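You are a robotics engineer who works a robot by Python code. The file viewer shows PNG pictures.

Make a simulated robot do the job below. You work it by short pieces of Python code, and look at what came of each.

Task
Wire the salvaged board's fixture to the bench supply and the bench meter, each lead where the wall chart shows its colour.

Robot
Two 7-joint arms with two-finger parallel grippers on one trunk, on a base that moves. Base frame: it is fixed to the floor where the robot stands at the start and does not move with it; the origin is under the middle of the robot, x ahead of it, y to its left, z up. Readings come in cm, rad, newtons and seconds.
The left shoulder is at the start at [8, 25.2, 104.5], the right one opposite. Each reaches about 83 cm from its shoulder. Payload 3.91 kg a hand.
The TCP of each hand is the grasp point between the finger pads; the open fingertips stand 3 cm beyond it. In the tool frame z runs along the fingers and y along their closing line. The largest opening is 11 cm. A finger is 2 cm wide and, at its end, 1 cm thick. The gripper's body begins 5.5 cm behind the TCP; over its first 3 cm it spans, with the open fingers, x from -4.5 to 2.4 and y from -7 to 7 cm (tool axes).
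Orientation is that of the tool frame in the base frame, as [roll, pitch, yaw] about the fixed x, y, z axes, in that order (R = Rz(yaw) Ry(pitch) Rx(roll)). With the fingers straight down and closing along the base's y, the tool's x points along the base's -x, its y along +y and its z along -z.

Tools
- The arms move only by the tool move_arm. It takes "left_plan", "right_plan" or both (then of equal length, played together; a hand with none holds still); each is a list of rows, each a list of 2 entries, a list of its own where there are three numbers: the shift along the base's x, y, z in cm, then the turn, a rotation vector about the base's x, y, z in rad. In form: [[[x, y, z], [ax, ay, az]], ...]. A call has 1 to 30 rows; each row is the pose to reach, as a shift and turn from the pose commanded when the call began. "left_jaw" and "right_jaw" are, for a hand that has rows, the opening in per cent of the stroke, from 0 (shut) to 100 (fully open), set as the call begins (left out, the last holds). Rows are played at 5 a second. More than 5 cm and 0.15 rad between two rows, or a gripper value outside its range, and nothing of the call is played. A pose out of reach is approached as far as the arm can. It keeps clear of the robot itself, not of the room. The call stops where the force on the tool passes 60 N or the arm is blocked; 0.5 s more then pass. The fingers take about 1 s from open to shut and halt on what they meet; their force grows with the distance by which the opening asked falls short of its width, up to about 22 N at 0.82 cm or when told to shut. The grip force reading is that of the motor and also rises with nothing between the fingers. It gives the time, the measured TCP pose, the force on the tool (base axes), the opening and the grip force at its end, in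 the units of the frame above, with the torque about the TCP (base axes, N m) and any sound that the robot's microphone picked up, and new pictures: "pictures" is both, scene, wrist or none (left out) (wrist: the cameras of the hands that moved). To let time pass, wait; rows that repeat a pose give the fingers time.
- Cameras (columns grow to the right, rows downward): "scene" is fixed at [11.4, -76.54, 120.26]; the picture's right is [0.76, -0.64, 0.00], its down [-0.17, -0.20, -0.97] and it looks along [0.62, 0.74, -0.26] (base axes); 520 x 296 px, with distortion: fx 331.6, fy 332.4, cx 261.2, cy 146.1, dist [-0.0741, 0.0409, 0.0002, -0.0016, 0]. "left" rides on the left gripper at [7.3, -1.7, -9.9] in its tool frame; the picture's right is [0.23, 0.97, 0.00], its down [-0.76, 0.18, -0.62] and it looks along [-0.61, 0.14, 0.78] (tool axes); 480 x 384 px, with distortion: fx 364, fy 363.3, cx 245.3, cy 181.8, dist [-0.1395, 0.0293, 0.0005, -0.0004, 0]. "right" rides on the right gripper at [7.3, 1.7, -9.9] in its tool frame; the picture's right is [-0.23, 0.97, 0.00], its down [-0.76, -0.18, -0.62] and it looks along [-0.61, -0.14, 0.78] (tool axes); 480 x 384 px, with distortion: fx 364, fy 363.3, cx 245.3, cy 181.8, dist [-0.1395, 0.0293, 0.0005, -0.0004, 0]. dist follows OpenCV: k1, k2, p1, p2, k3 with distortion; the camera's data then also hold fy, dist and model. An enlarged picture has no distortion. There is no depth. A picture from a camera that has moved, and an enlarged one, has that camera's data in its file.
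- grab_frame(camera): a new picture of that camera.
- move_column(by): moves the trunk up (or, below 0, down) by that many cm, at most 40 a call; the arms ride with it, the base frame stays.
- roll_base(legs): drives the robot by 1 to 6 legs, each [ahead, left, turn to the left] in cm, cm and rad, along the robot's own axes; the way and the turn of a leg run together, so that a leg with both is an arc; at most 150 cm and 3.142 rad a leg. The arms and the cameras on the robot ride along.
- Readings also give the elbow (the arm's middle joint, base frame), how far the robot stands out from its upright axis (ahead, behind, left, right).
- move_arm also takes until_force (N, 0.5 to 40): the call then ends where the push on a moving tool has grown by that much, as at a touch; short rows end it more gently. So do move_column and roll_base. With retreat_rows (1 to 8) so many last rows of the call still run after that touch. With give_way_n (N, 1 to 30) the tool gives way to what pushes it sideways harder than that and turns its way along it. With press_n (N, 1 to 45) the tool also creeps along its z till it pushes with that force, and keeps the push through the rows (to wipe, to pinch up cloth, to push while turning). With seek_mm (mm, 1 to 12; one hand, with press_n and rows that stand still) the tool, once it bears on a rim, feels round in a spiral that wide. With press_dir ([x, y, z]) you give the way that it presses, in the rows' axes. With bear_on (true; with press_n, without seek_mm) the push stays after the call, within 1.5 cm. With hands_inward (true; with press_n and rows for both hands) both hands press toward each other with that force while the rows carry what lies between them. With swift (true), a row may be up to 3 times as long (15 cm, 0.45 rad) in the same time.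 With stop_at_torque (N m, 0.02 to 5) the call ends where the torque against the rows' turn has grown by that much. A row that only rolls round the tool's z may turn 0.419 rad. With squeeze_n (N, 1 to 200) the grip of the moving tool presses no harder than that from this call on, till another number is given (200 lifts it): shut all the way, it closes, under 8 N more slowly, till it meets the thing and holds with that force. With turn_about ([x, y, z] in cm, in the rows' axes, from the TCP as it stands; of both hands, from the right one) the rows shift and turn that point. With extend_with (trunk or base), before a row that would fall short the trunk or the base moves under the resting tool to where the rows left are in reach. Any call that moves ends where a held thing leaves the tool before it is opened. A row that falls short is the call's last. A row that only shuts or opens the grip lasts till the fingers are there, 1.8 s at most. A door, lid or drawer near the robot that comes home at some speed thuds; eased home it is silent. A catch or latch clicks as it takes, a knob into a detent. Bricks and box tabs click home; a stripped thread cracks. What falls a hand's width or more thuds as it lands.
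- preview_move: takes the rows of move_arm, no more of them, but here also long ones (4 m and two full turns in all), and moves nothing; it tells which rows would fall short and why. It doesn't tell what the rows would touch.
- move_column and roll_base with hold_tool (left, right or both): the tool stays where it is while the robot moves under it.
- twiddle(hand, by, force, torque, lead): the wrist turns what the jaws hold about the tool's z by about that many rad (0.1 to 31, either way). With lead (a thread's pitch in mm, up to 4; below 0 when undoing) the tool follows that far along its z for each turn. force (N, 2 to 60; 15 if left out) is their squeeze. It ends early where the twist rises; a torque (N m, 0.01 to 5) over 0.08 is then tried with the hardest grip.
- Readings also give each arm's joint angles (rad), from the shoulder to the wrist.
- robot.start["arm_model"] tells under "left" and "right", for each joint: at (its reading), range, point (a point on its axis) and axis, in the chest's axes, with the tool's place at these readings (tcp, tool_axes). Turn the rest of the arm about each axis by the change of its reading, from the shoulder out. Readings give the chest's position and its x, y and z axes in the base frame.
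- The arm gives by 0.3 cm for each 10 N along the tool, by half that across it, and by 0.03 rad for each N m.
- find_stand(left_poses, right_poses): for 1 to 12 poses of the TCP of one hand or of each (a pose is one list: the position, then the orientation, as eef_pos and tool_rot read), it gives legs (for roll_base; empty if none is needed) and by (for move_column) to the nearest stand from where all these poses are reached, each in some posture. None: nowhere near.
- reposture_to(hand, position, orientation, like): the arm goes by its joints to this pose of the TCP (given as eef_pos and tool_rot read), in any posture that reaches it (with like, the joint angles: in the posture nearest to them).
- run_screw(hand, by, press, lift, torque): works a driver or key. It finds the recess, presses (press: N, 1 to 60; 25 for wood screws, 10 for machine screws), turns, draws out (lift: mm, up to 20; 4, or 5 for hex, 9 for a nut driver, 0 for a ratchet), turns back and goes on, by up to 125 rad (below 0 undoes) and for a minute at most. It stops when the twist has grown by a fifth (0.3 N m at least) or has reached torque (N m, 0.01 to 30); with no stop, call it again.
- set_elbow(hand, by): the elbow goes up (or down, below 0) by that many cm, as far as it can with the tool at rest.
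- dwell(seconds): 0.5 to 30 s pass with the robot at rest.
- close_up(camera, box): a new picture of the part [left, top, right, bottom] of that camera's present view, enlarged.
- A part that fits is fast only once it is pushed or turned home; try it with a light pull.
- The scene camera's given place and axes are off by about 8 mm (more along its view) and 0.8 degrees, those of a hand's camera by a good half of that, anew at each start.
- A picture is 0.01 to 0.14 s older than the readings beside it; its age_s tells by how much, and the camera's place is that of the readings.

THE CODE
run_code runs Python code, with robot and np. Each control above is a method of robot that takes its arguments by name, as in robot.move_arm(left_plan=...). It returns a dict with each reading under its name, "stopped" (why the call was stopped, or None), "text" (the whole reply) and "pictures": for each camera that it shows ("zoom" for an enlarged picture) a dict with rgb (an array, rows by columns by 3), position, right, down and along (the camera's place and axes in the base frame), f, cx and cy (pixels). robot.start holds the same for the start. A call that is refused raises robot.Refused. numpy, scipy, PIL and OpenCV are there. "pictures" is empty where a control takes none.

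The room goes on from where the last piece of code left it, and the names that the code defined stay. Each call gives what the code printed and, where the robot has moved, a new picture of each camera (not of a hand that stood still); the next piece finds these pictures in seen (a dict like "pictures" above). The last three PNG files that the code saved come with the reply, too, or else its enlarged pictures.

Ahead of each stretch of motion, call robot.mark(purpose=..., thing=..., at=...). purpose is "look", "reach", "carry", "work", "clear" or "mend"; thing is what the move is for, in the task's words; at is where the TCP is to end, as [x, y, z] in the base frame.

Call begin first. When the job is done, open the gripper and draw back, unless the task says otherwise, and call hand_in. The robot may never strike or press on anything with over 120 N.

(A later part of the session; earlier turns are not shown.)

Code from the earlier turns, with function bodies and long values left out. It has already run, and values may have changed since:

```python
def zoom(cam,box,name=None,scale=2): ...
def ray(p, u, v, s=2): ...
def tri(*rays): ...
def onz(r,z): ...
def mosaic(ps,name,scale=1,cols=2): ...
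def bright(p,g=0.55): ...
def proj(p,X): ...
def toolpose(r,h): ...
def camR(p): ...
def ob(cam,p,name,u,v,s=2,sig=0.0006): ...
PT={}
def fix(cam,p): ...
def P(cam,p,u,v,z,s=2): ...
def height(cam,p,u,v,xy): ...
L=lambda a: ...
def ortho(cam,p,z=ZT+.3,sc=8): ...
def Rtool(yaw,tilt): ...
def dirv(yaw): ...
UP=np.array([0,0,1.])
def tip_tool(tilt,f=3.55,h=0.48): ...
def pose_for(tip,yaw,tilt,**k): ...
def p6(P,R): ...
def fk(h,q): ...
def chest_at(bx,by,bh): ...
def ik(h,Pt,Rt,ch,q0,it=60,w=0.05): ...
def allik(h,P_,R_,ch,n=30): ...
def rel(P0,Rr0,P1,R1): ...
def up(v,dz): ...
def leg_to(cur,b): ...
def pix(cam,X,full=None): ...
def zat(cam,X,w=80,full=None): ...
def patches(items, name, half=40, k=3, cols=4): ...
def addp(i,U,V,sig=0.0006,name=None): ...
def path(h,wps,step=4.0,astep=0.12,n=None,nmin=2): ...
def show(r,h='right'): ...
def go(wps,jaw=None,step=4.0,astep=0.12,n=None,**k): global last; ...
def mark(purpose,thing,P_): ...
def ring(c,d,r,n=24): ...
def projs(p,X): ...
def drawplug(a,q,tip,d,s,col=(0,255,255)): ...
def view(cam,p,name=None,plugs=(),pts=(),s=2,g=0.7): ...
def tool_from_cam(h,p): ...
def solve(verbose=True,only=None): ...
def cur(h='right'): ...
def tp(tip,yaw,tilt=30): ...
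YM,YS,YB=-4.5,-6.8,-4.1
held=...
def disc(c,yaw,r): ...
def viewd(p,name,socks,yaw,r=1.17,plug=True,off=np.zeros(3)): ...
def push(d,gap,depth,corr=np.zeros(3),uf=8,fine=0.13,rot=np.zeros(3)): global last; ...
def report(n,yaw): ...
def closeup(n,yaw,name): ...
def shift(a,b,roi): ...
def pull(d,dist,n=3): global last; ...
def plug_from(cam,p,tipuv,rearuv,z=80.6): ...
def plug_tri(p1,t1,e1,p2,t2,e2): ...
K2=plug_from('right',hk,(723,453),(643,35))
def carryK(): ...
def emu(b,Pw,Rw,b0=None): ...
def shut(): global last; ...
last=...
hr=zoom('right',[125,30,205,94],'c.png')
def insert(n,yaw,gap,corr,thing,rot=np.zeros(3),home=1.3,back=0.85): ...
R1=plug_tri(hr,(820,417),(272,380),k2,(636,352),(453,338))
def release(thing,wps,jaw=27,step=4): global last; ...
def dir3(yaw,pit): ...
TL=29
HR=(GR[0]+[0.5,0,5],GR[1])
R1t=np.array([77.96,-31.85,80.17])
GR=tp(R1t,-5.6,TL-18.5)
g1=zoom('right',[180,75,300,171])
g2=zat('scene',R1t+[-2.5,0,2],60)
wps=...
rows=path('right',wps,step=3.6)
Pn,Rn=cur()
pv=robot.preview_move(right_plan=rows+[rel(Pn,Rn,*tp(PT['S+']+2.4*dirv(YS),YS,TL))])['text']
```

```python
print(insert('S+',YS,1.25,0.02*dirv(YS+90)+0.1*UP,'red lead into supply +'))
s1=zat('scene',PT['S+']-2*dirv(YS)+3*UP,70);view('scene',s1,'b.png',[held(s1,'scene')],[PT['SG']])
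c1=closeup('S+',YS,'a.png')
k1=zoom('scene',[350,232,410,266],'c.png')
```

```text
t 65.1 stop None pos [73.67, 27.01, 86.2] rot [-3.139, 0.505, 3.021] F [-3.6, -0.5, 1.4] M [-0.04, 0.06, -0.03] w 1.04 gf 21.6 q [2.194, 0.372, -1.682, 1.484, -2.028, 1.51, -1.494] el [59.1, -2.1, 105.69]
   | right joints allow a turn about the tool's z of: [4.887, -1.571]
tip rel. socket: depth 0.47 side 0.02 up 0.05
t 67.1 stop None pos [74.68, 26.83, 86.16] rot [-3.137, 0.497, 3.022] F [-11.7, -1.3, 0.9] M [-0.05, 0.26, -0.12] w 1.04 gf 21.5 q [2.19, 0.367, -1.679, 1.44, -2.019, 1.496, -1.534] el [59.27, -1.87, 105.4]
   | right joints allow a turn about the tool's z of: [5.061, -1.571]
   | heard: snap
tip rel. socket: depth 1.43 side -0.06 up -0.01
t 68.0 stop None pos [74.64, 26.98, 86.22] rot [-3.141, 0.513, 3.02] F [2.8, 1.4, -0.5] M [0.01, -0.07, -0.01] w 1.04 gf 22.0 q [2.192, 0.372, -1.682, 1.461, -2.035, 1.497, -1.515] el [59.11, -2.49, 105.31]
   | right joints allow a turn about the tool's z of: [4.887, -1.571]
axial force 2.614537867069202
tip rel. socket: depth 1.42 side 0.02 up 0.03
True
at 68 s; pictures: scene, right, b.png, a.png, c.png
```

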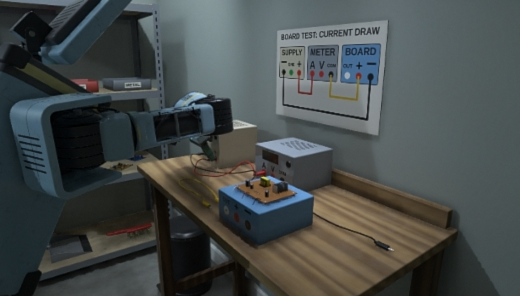

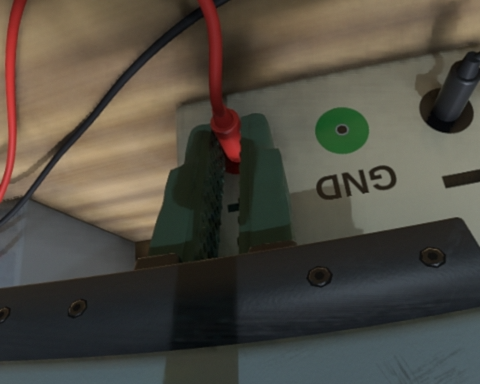

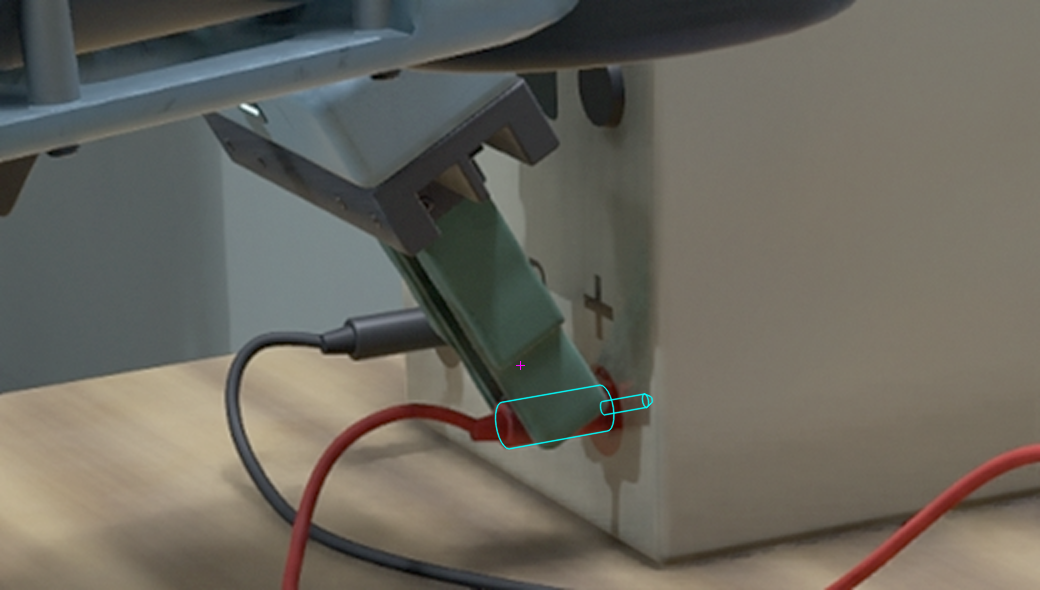

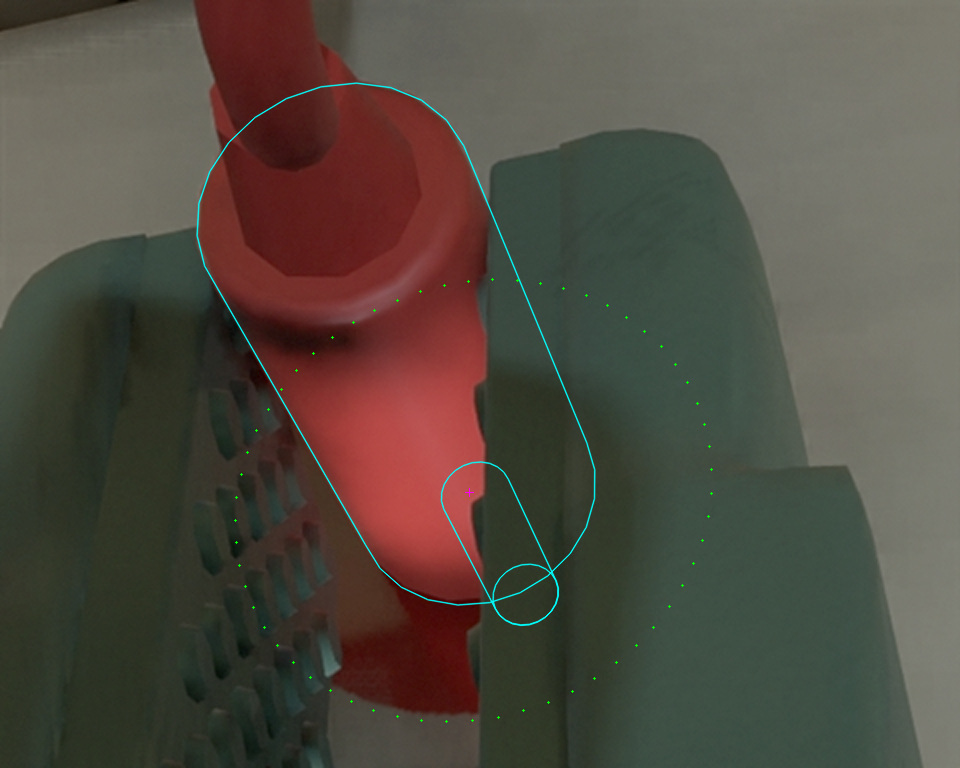

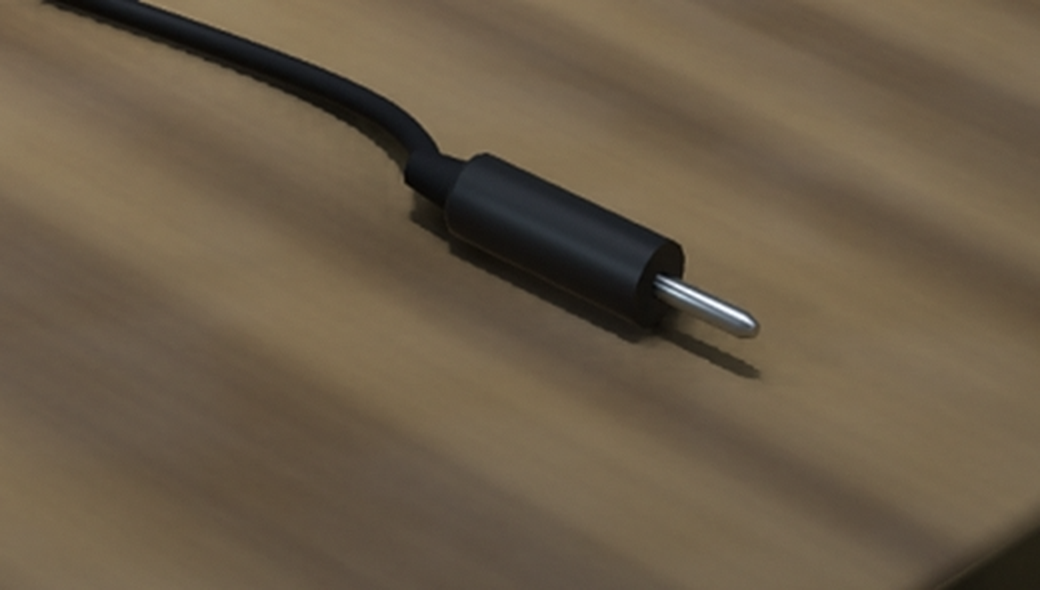

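```python
TL=6
TIP=tip_tool(TL,3.8,0.5);AX=Rtool(0,TL).T@np.array([1,0,0.])
GK=tp(K2[0],K2[1],TL);HK=up(GK,4.5)
def carryB(): return [tp([72,-45,84.5],-85,TL),tp([62,-37,85],-55,TL),tp([53.6,-30,85],-22,TL),tp(PT['B-']-1.1*dirv(YB)+[0,-3,0.8],YB-4,TL),tp(PT['B-']-0.9*dirv(YB),YB,TL)]
wps=[(np.array([69,17,99.]),Rtool(-15,16)),(np.array([71,-10,101.5]),Rtool(-50,6)),(np.array([73.5,-37,96.]),Rtool(-85,6)),HK]
Pn,Rn=cur();pv=robot.preview_move(right_plan=[rel(Pn,Rn,*w_) for w_ in [(Pn-5*Rn[:,2],Rn)]+wps+[GK]+carryB()])['text'];print(pv)
if pv.startswith('every'):
    mark('clear','red lead in supply +',Pn-5*Rn[:,2])
    last=robot.move_arm(right_plan=[[[0,0,0],[0,0,0]]],right_jaw=27);show(last)
    mark('reach','black lead',GK[0])
    go([(Pn-5*Rn[:,2],Rn)]+wps,step=4.3)
    F=robot.grab_frame(camera='right')['pictures']['right']
    hk=zat('right',K2[0]+[0,2,0],170,F);view('right',hk,'a.png',[(K2[0],dirv(K2[1]))])
    zoom('scene',[175,135,315,215],'b.png')
```

```text
every row is in reach
t 68.5 stop None pos [74.5, 26.96, 86.1] rot [-3.141, 0.513, 3.02] F [0.3, -0.1, 0.3] M [0.01, 0.03, 0.01] w 2.96 gf 0.1 q [2.192, 0.374, -1.682, 1.466, -2.037, 1.497, -1.51] el [59.11, -2.49, 105.31]
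   | left_mean force: [-0.04, 0.0, -0.12]
   | right_mean force: [1.18, 0.28, -0.67]
   | right joints allow a turn about the tool's z of: [4.887, -1.571]
t 73.4 stop None pos [74.66, -44.84, 87.87] rot [-3.138, 0.095, 1.536] F [-0.7, 0.1, -0.1] M [-0.04, -0.03, 0.0] w 2.96 gf 0.1 q [2.253, 1.395, -1.618, 0.75, -1.693, 1.6, -1.805] el [45.79, -31.96, 105.32]
   | right joints allow a turn about the tool's z of: [4.712, -1.222]
at 73 s; pictures: scene, right, a.png, b.png
```

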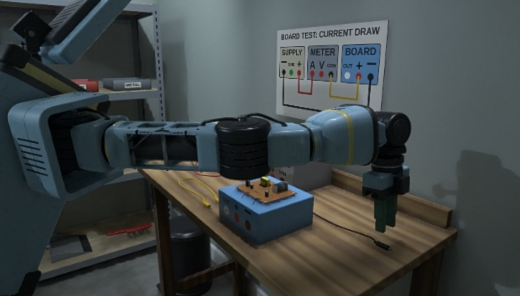

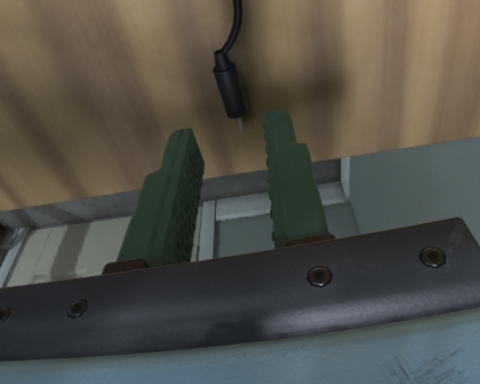

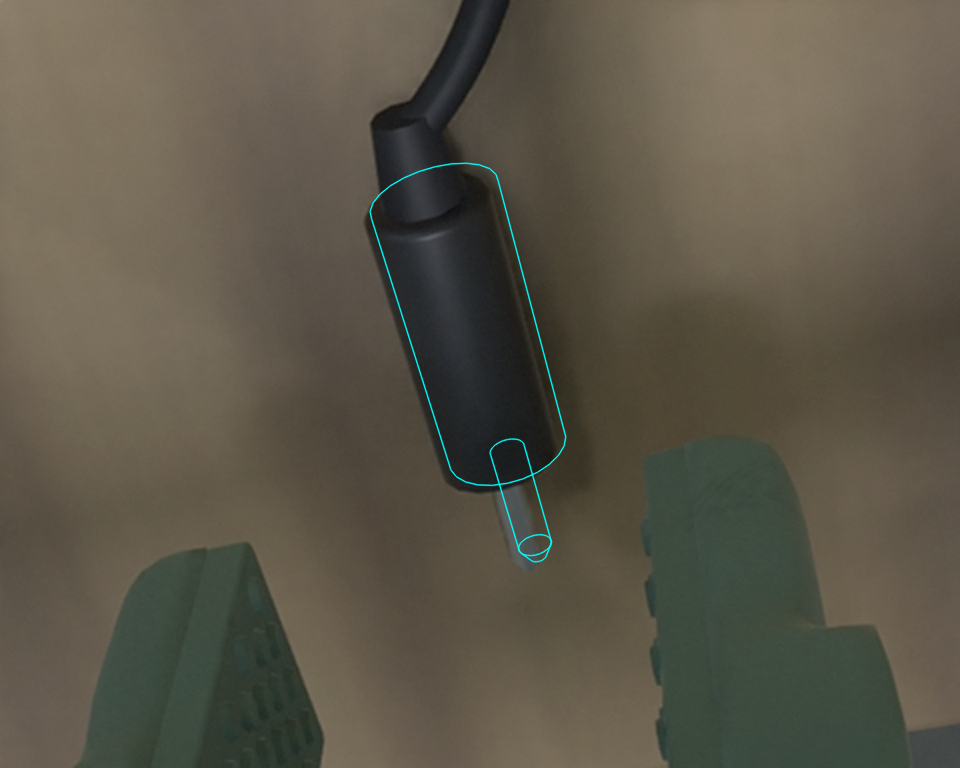

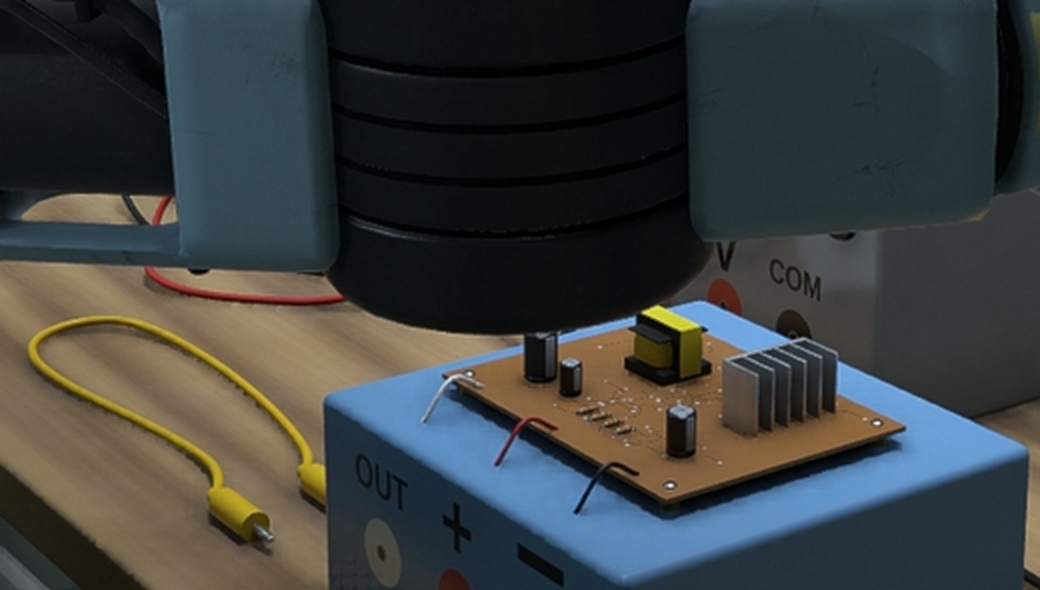

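```python
GK=tp(K2[0]+[-0.03,-0.05,0],K2[1],TL)
go([GK],step=2);print(GK[0],cur()[0])
if last['stopped'] is None and abs(last['right_force'][2])<4:
    shut()
    g1=zoom('right',[180,90,300,186]);view('right',g1,'a.png',[held(g1)],g=0.5)
    if 0.9<last['right_grip_width']<1.25:
        W=carryB();mark('carry','black lead',W[-1][0])
        go(W[:2]+[tp([56,-32.5,85],-32,TL)],step=3)
        zoom('scene',[175,135,400,263],'b.png');zoom('scene',[215,145,295,191],'c.png')
```

```text
t 74.4 stop None pos [74.59, -44.61, 83.16] rot [3.138, 0.104, 1.534] F [0.0, -0.7, 2.5] M [-0.01, 0.07, 0.0] w 2.95 gf 0.0 q [2.119, 1.41, -1.639, 0.789, -1.607, 1.473, -1.77] el [45.88, -32.37, 104.03]
   | right joints allow a turn about the tool's z of: [4.712, -1.222]
[ 74.57 -44.72  83.19] [ 74.54 -44.56  83.14]
t 75.2 stop None pos [74.61, -44.58, 83.16] rot [3.137, 0.107, 1.528] F [0.0, 0.0, -0.2] M [0.0, 0.03, -0.02] w 1.06 gf 21.7 q [2.119, 1.408, -1.639, 0.789, -1.607, 1.473, -1.763] el [45.88, -32.37, 104.03]
   | left_mean force: [0.03, -0.02, -0.03]
   | right_mean force: [0.12, -0.42, 0.88]
   | right joints allow a turn about the tool's z of: [4.712, -1.222]
t 78.0 stop None pos [53.23, -30.83, 87.38] rot [-3.139, 0.106, 2.588] F [1.3, 0.1, 0.2] M [-0.01, -0.03, -0.02] w 1.06 gf 21.7 q [2.293, 2.155, -1.576, 2.162, -1.66, 1.646, -2.213] el [21.96, -38.46, 101.93]
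   | right joints allow a turn about the tool's z of: [5.236, -0.698]
at 78 s; pictures: scene, right, a.png, b.png, c.png
```

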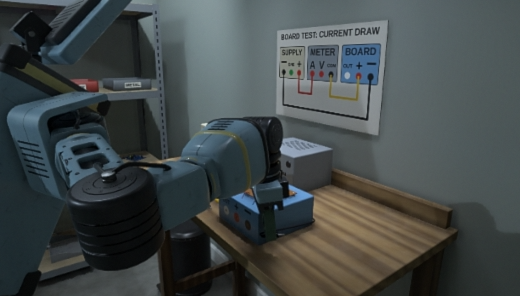

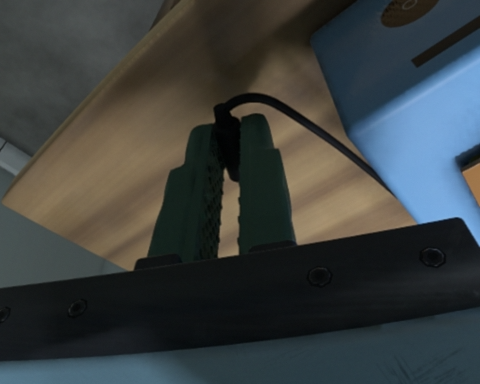

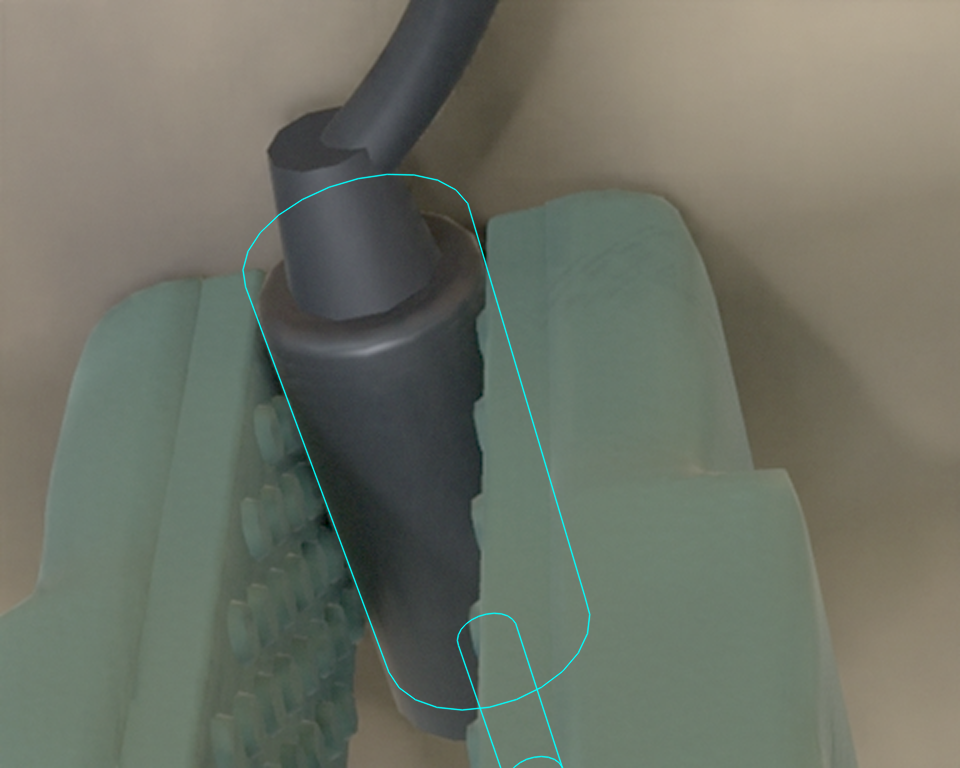

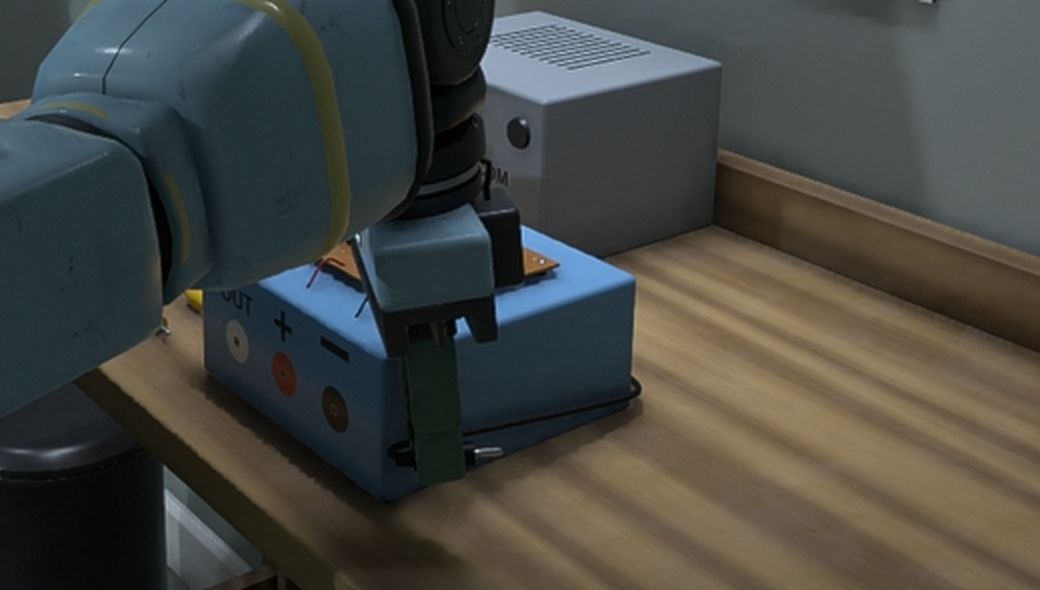

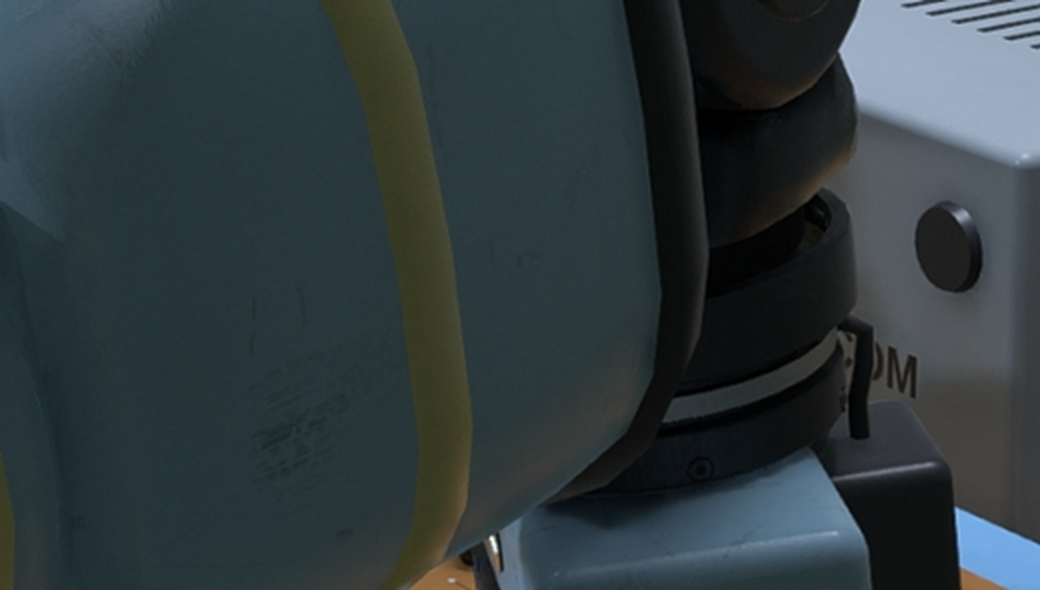

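```python
last=robot.dwell(seconds=1.0);show(last)
TIP=tip_tool(TL,3.92,0.58)
g1=zoom('right',[180,90,320,202]);view('right',g1,'a.png',[held(g1)],g=0.45)
t,a=held(None,'scene');g2=zat('scene',t-2*a,60);view('scene',g2,'b.png',[(t,a)],g=0.5);
patches([('right','B-')],'c.png',half=200,k=1,cols=1)
```

```text
t 79.1 stop None pos [53.25, -30.85, 87.37] rot [-3.139, 0.104, 2.586] F [0.7, 0.0, -0.2] M [-0.03, -0.02, -0.03] w 1.06 gf 21.8 q [2.293, 2.155, -1.578, 2.161, -1.66, 1.646, -2.211] el [21.96, -38.46, 101.93]
   | left_mean force: [0.15, -0.26, -0.13]
   | right_mean force: [1.08, 0.03, -0.36]
at 79 s; pictures: scene, a.png, b.png, c.png
```

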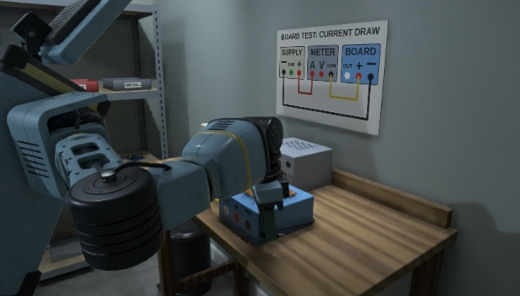

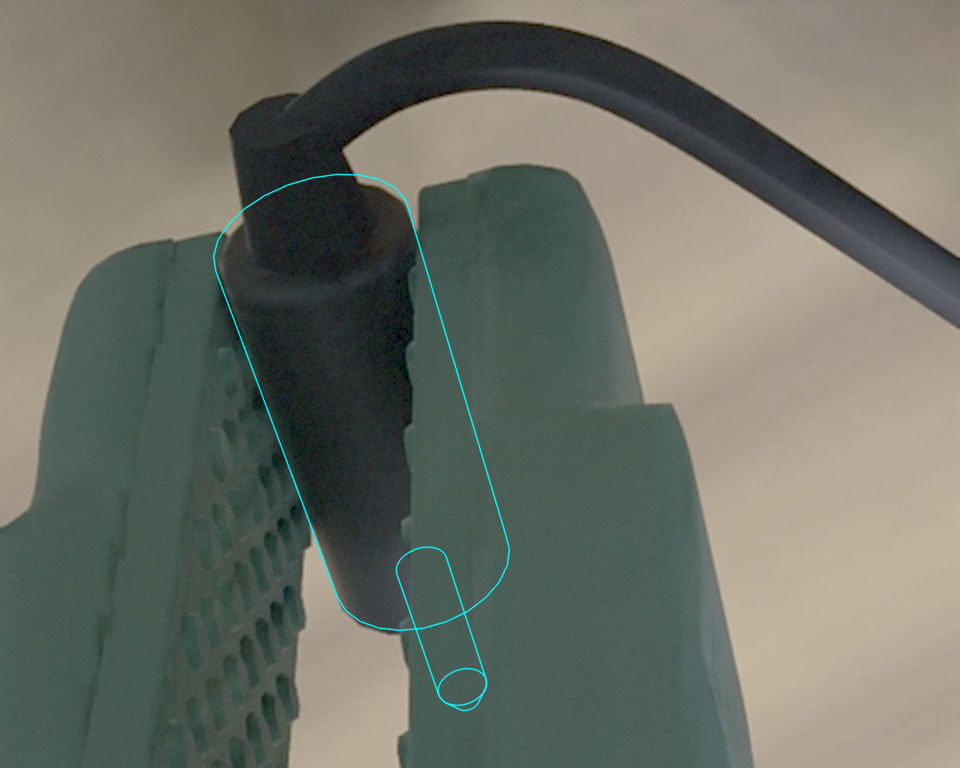

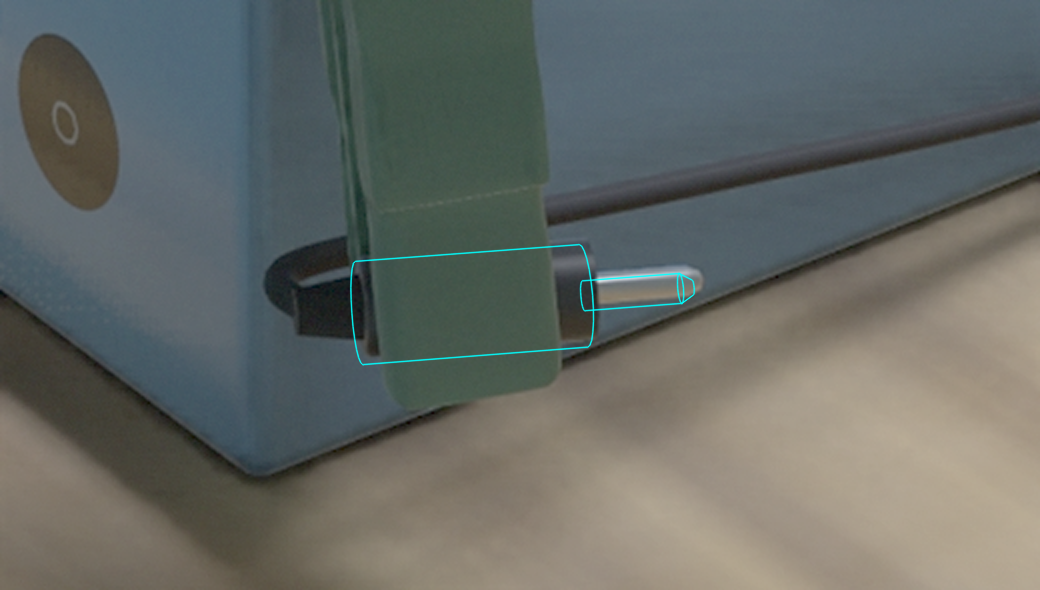

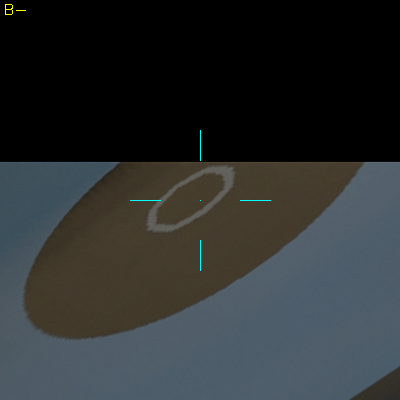

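```python
TIP=tip_tool(TL,4.0,0.6)
W=[tp([54,-29.3,87.5],-22,TL+13),tp([53.2,-26,87.3],-14,TL+12),tp([53.3,-23.8,85.8],-8,TL+5)]
Pn,Rn=cur();pv=robot.preview_move(right_plan=[rel(Pn,Rn,*w_) for w_ in W+[tp(PT['B-']-0.8*dirv(YB),YB,TL)]])['text'];print(pv)
if pv.startswith('every'):
    go(W,step=1.2,astep=0.06,until_force=3.5)
    t,a=held(None,'scene');print(t);g2=zat('scene',t+[3,0,-1],130);view('scene',g2,'b.png',g=0.5)
    g1=zoom('right',[120,40,370,240]);view('right',g1,'a.png',[held(g1)],[PT['B-'],PT['B+']],g=0.45)
```

```text
every row is in reach
t 82.8 stop stopped in row 9 (right hand): the force on the tool changed by as much as was asked; the commanded pose now lies on the row's line, as far along as the tool got pos [49.85, -25.91, 89.06] rot [-3.134, 0.324, 2.868] F [0.9, -0.6, -0.5] M [-0.05, -0.04, 0.02] w 1.06 gf 22.0 q [2.33, 2.325, -1.531, 2.491, -1.749, 1.553, -2.339] el [17.03, -37.18, 100.89]
   | right joints allow a turn about the tool's z of: [5.411, -0.698]
   | stopped in row 9 (right hand): the force on the tool changed by as much as was asked; the commanded pose now lies on the row's line, as far along as the tool got
[ 53.44 -26.91  87.32]
at 83 s; pictures: scene, right, b.png, a.png
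```

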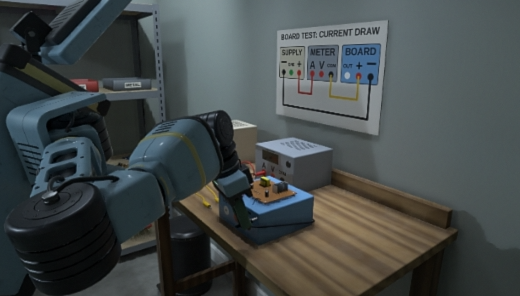

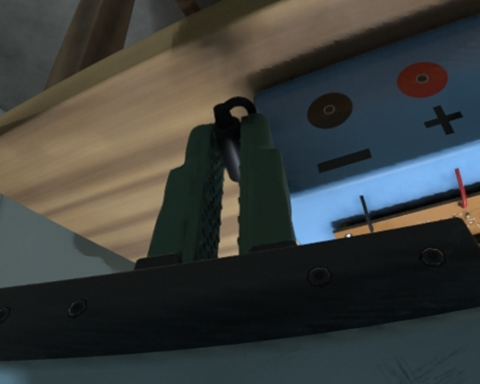

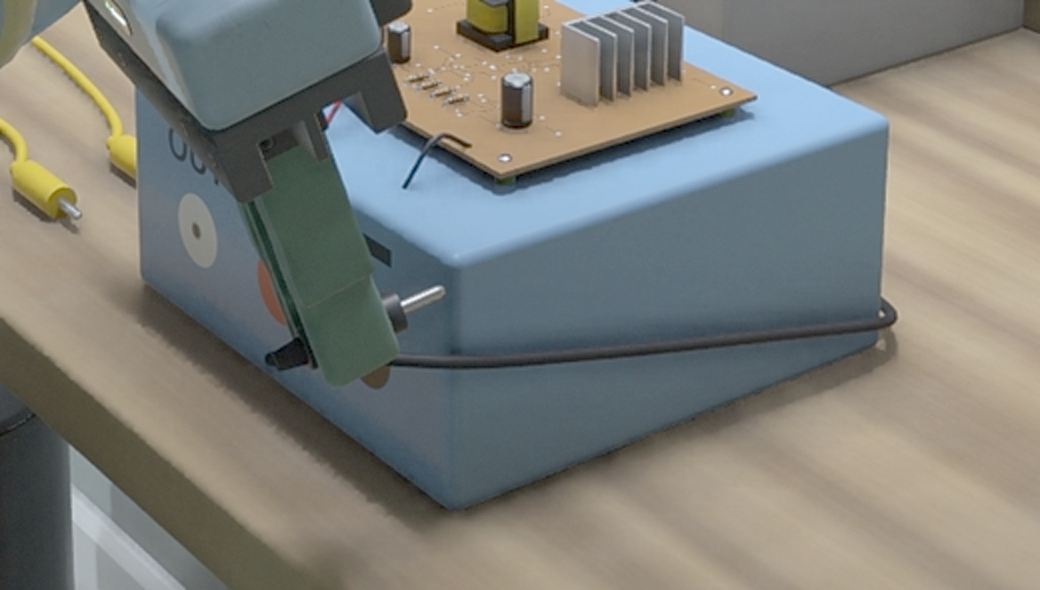

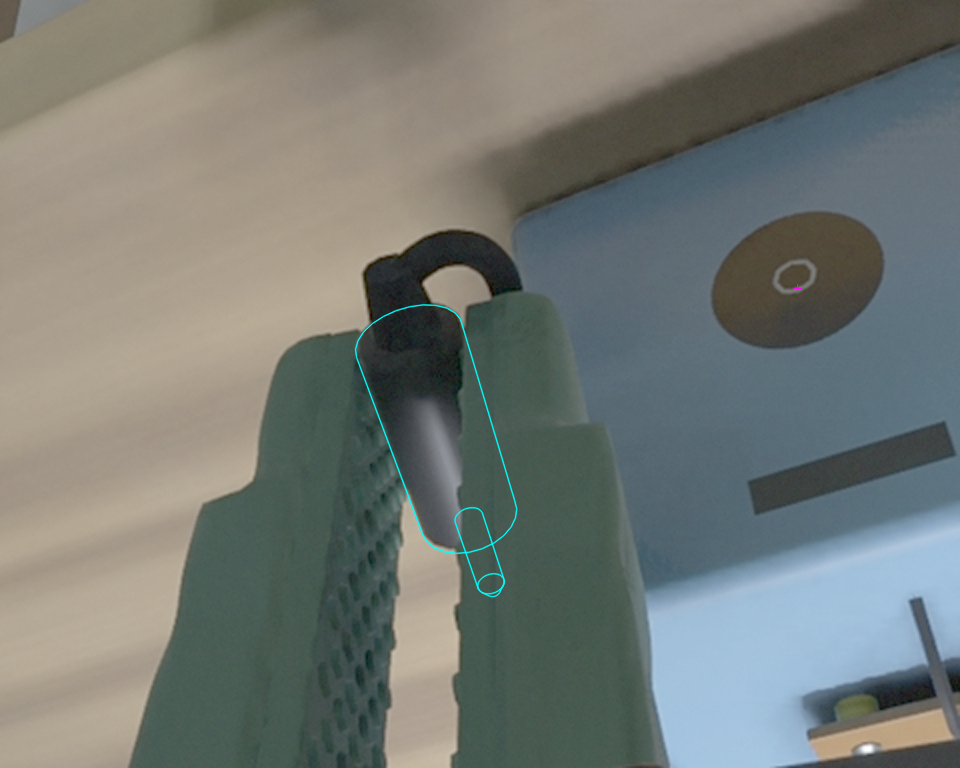

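```python
addp
g2=zoom('scene',[235,155,285,183]);view('scene',g2,'a.png',g=0.55)
g3=zoom('scene',[170,120,330,211]);view('scene',g3,'b.png',g=0.55,pts=[PT['sc1'],PT['BO'],PT['MV']]);
```

```text
at 83 s; pictures: a.png, b.png
```

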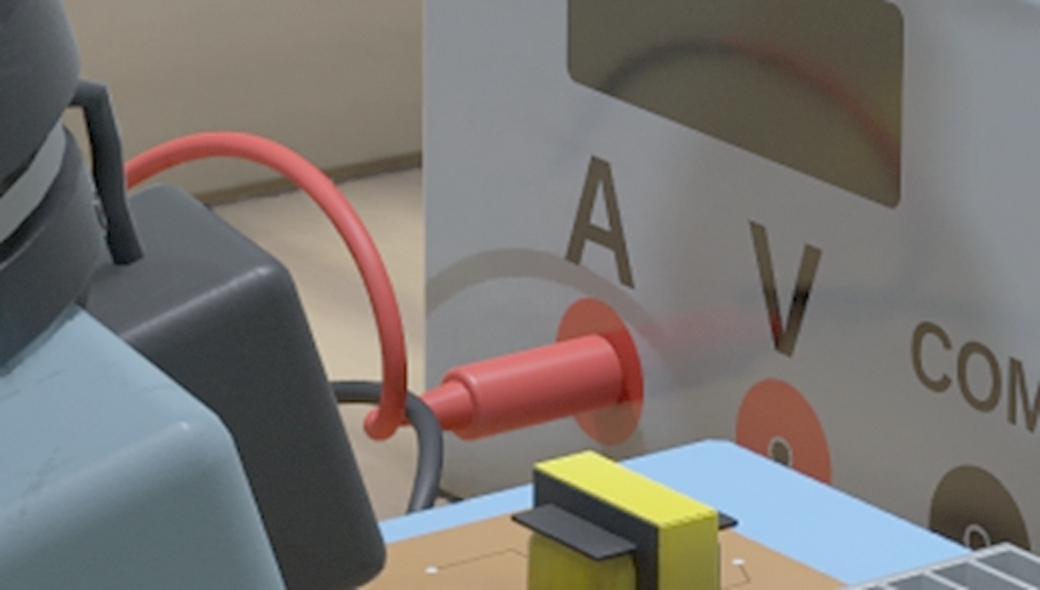

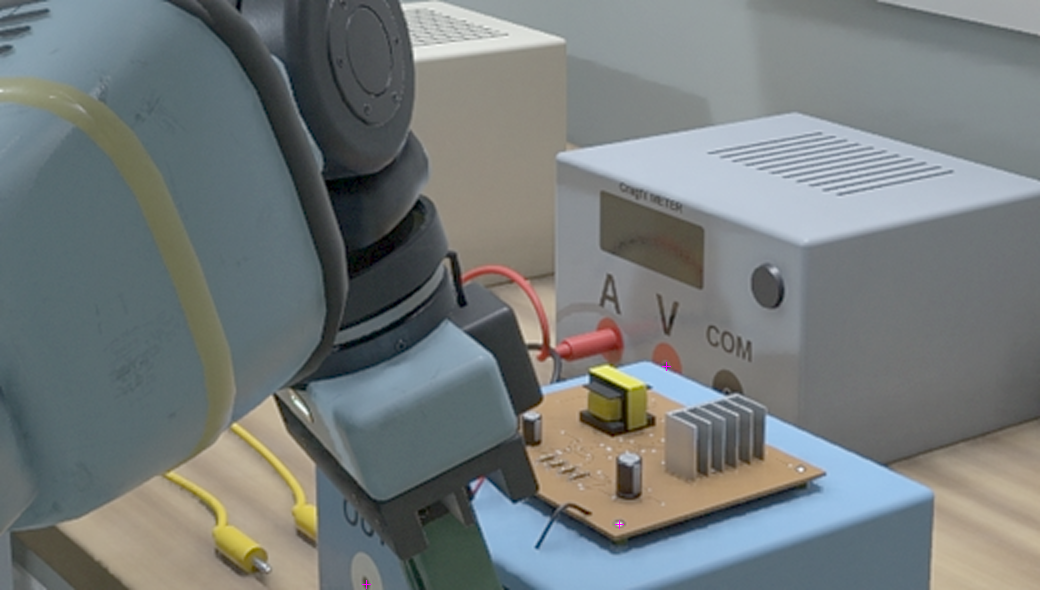

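```python
CORN=np.array([71.1,-27.8,0])
def by_rear(ang,rad,z,yaw,tilt=TL): return tp(CORN+rad*dirv(ang)+z*UP+4.9*dirv(yaw),yaw,tilt)
W1=[by_rear(-163,22.3,86,-35,TL+4),by_rear(-133,24,84.5,-55)];W2=[by_rear(-131,31,84.5,-58)]
Pn,Rn=cur();pv=robot.preview_move(right_plan=[rel(Pn,Rn,*w_) for w_ in W1+W2])['text'];print(pv)
if pv.startswith('every'):
    mark('mend','black lead, draw its slack round the corner',W2[0][0])
    go(W1,step=3);go(W2,step=0.7,until_force=2.5)
    t,a=held(None,'scene');print(t,np.linalg.norm((t-4.9*a-CORN)[:2]))
    g2=zoom('scene',[215,145,295,191]);view('scene',g2,'a.png',g=0.55)
    g3=zoom('scene',[170,130,400,261]);view('scene',g3,'b.png',g=0.55)
```

```text
every row is in reach
t 85.0 stop None pos [55.44, -46.62, 87.08] rot [-3.141, 0.099, 2.19] F [1.0, 0.8, 1.0] M [0.0, -0.02, 0.0] w 1.05 gf 22.3 q [2.271, 2.087, -1.567, 1.595, -1.7, 1.613, -2.311] el [24.44, -38.32, 102.89]
   | right joints allow a turn about the tool's z of: [5.411, -0.698]
t 88.4 stop None pos [51.5, -52.39, 87.08] rot [3.138, 0.107, 2.133] F [0.9, 1.8, 0.0] M [0.02, 0.0, 0.0] w 1.05 gf 21.9 q [2.253, 2.149, -1.538, 1.457, -1.703, 1.595, -2.452] el [22.49, -38.49, 102.5]
   | right joints allow a turn about the tool's z of: [5.585, -0.524]
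[ 53.31 -55.2   84.58] 30.93576070602212
at 88 s; pictures: scene, right, a.png, b.png
```

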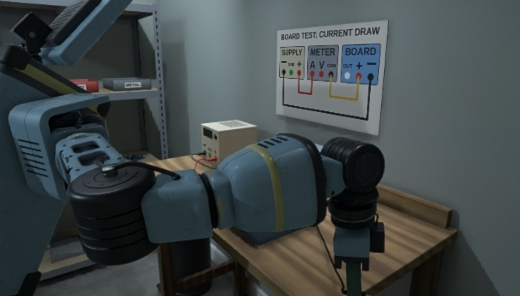

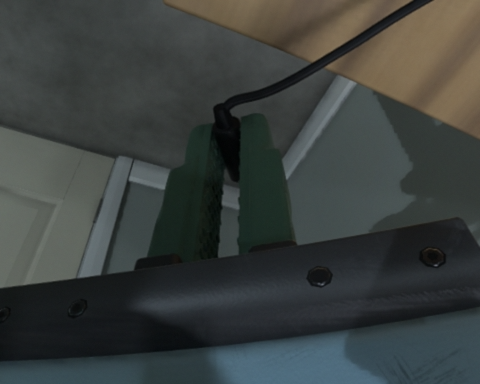

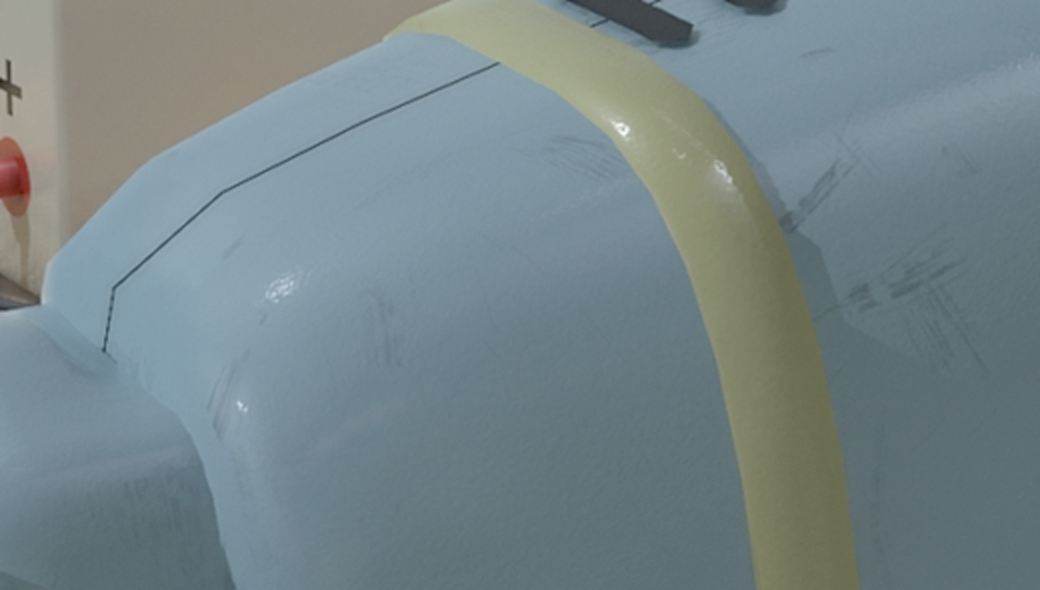

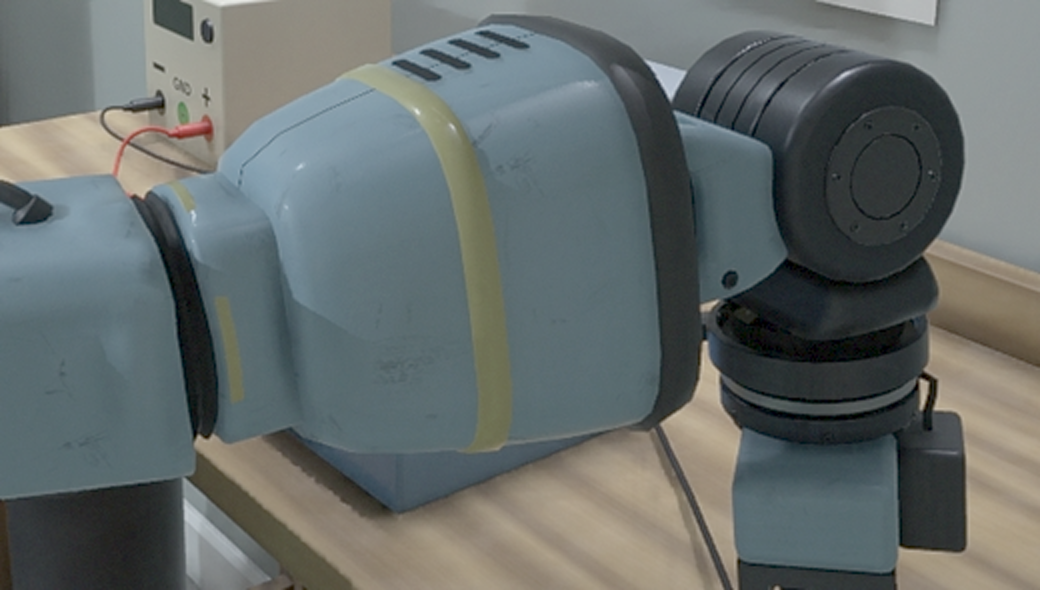

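```python
W=[by_rear(-158,27,85.5,-40,TL+3),tp([53.4,-30,87],-22,TL+12),tp([53.3,-26.3,87],-14,TL+11)]
Pn,Rn=cur();pv=robot.preview_move(right_plan=[rel(Pn,Rn,*w_) for w_ in W])['text'];print(pv)
if pv.startswith('every'):
    mark('carry','black lead',tp(PT['B-']-0.8*dirv(YB),YB,TL)[0])
    go(W,step=2.6,astep=0.1)
    t,a=held(None,'scene');print(t);g2=zat('scene',t+[3,0,-1],130);view('scene',g2,'b.png',g=0.5)
    g1=zoom('right',[120,40,370,240]);view('right',g1,'c.png',[held(g1)],[PT['B-'],PT['B+']],g=0.45)
    g2=zoom('scene',[235,155,285,183]);view('scene',g2,'a.png',g=0.55)
```

```text
every row is in reach
t 91.4 stop None pos [49.69, -25.52, 88.69] rot [3.139, 0.296, 2.894] F [-0.6, 0.2, -0.3] M [-0.01, -0.01, 0.05] w 1.06 gf 22.1 q [2.318, 2.318, -1.534, 2.484, -1.726, 1.543, -2.363] el [16.75, -37.01, 100.93]
   | right joints allow a turn about the tool's z of: [5.411, -0.524]
[ 53.33 -26.41  86.91]
at 92 s; pictures: scene, right, b.png, c.png, a.png
```

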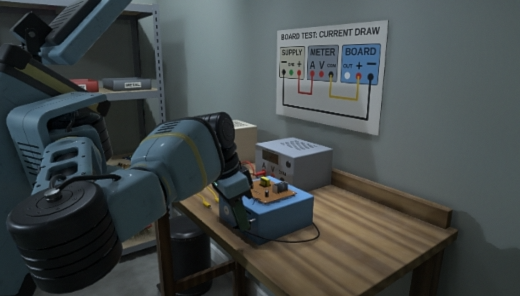

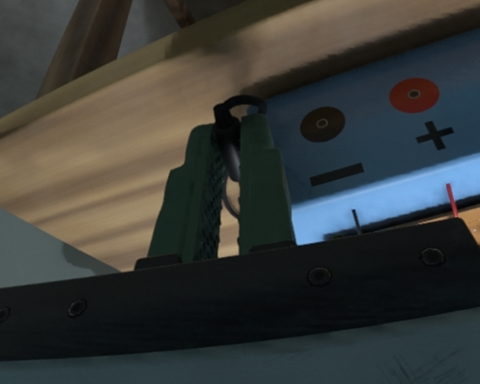

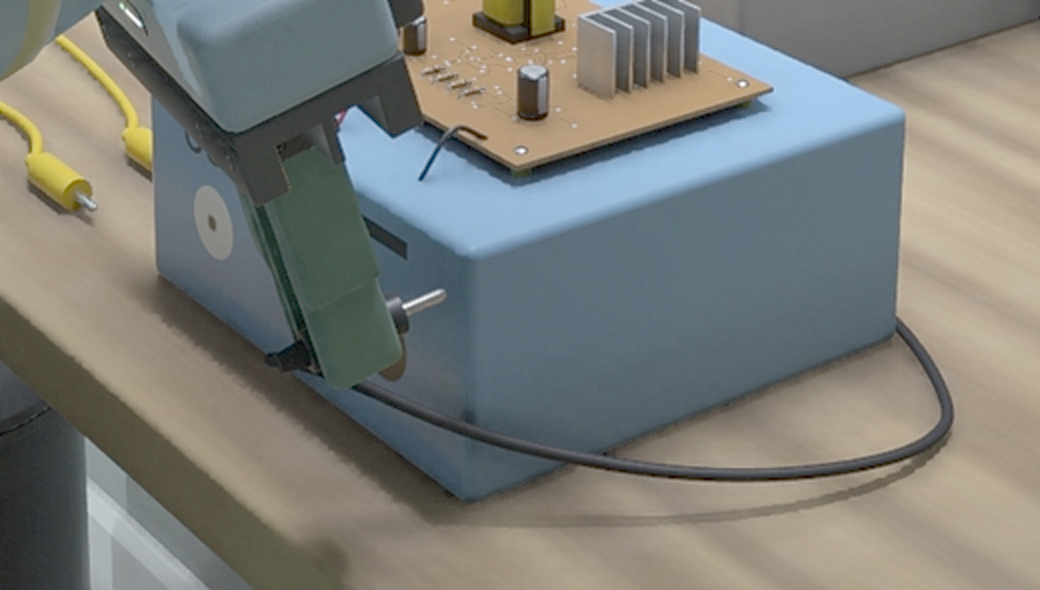

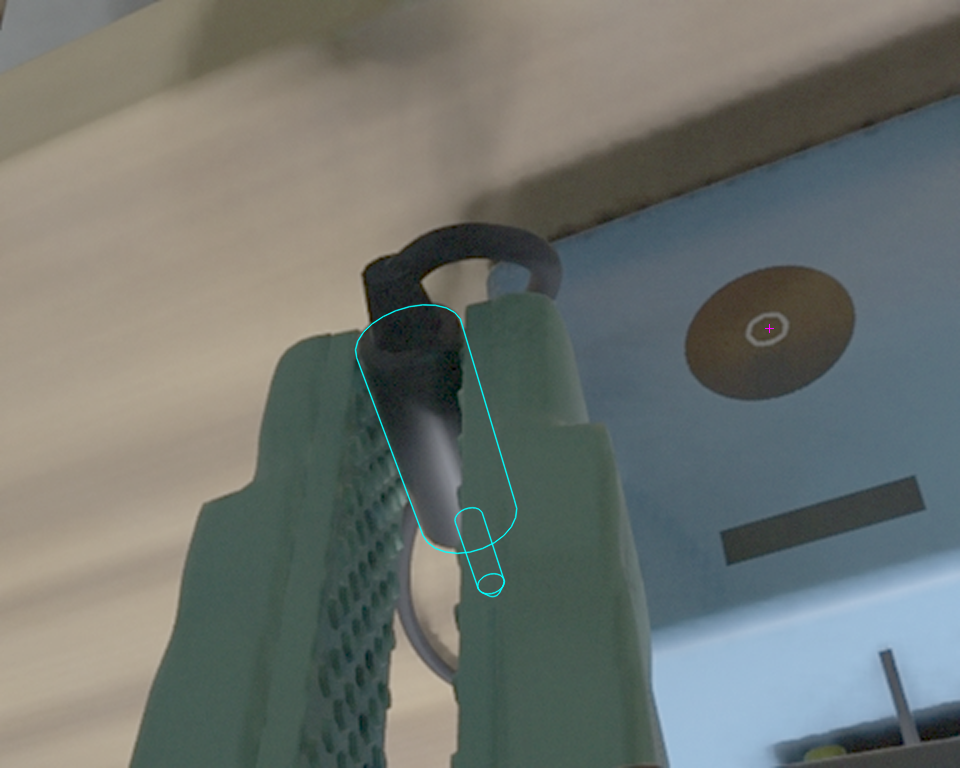

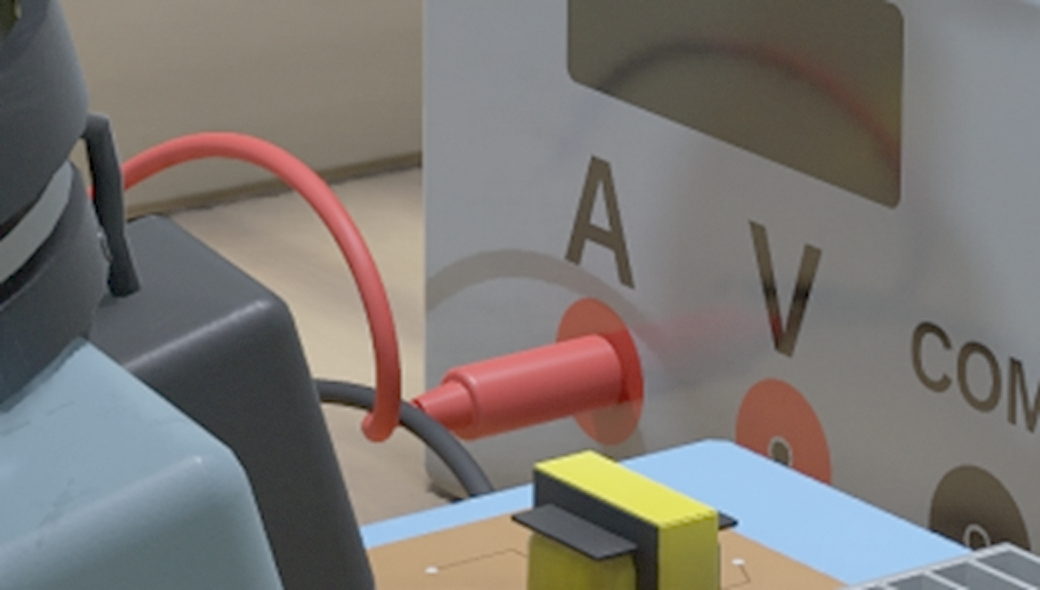

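```python
W=[tp([53.35,-23.6,85.6],-8,TL+5),tp(PT['B-']-0.9*dirv(YB),YB,TL)]
go(W,step=1.3,astep=0.07,until_force=4);report('B-',YB)
i1=zoom('right',[170,70,400,254]);viewd(i1,'a.png',['B-','B+'],YB,1.2)
s1=zat('scene',PT['B-']-2*dirv(YB),70);view('scene',s1,'b.png',[held(s1,'scene')],[PT['B-']],g=0.5);print(held(i1),held(s1,'scene'),PT['B-'])
```

```text
t 94.0 stop None pos [50.35, -22.02, 86.04] rot [3.141, 0.11, 3.068] F [-0.2, -0.3, -1.1] M [0.04, 0.02, 0.04] w 1.06 gf 22.2 q [2.269, 2.155, -1.62, 2.438, -1.649, 1.571, -2.407] el [22.09, -38.38, 102.52]
   | right joints allow a turn about the tool's z of: [5.411, -0.524]
tip rel. socket: depth -0.78 side -0.07 up 0.12
(array([ 53.5 , -22.35,  83.64]), array([ 1.  , -0.08,  0.  ])) (array([ 53.6 , -22.31,  83.6 ]), array([ 1.  , -0.08,  0.  ])) [ 54.38 -22.29  83.49]
at 94 s; pictures: scene, right, a.png, b.png
```

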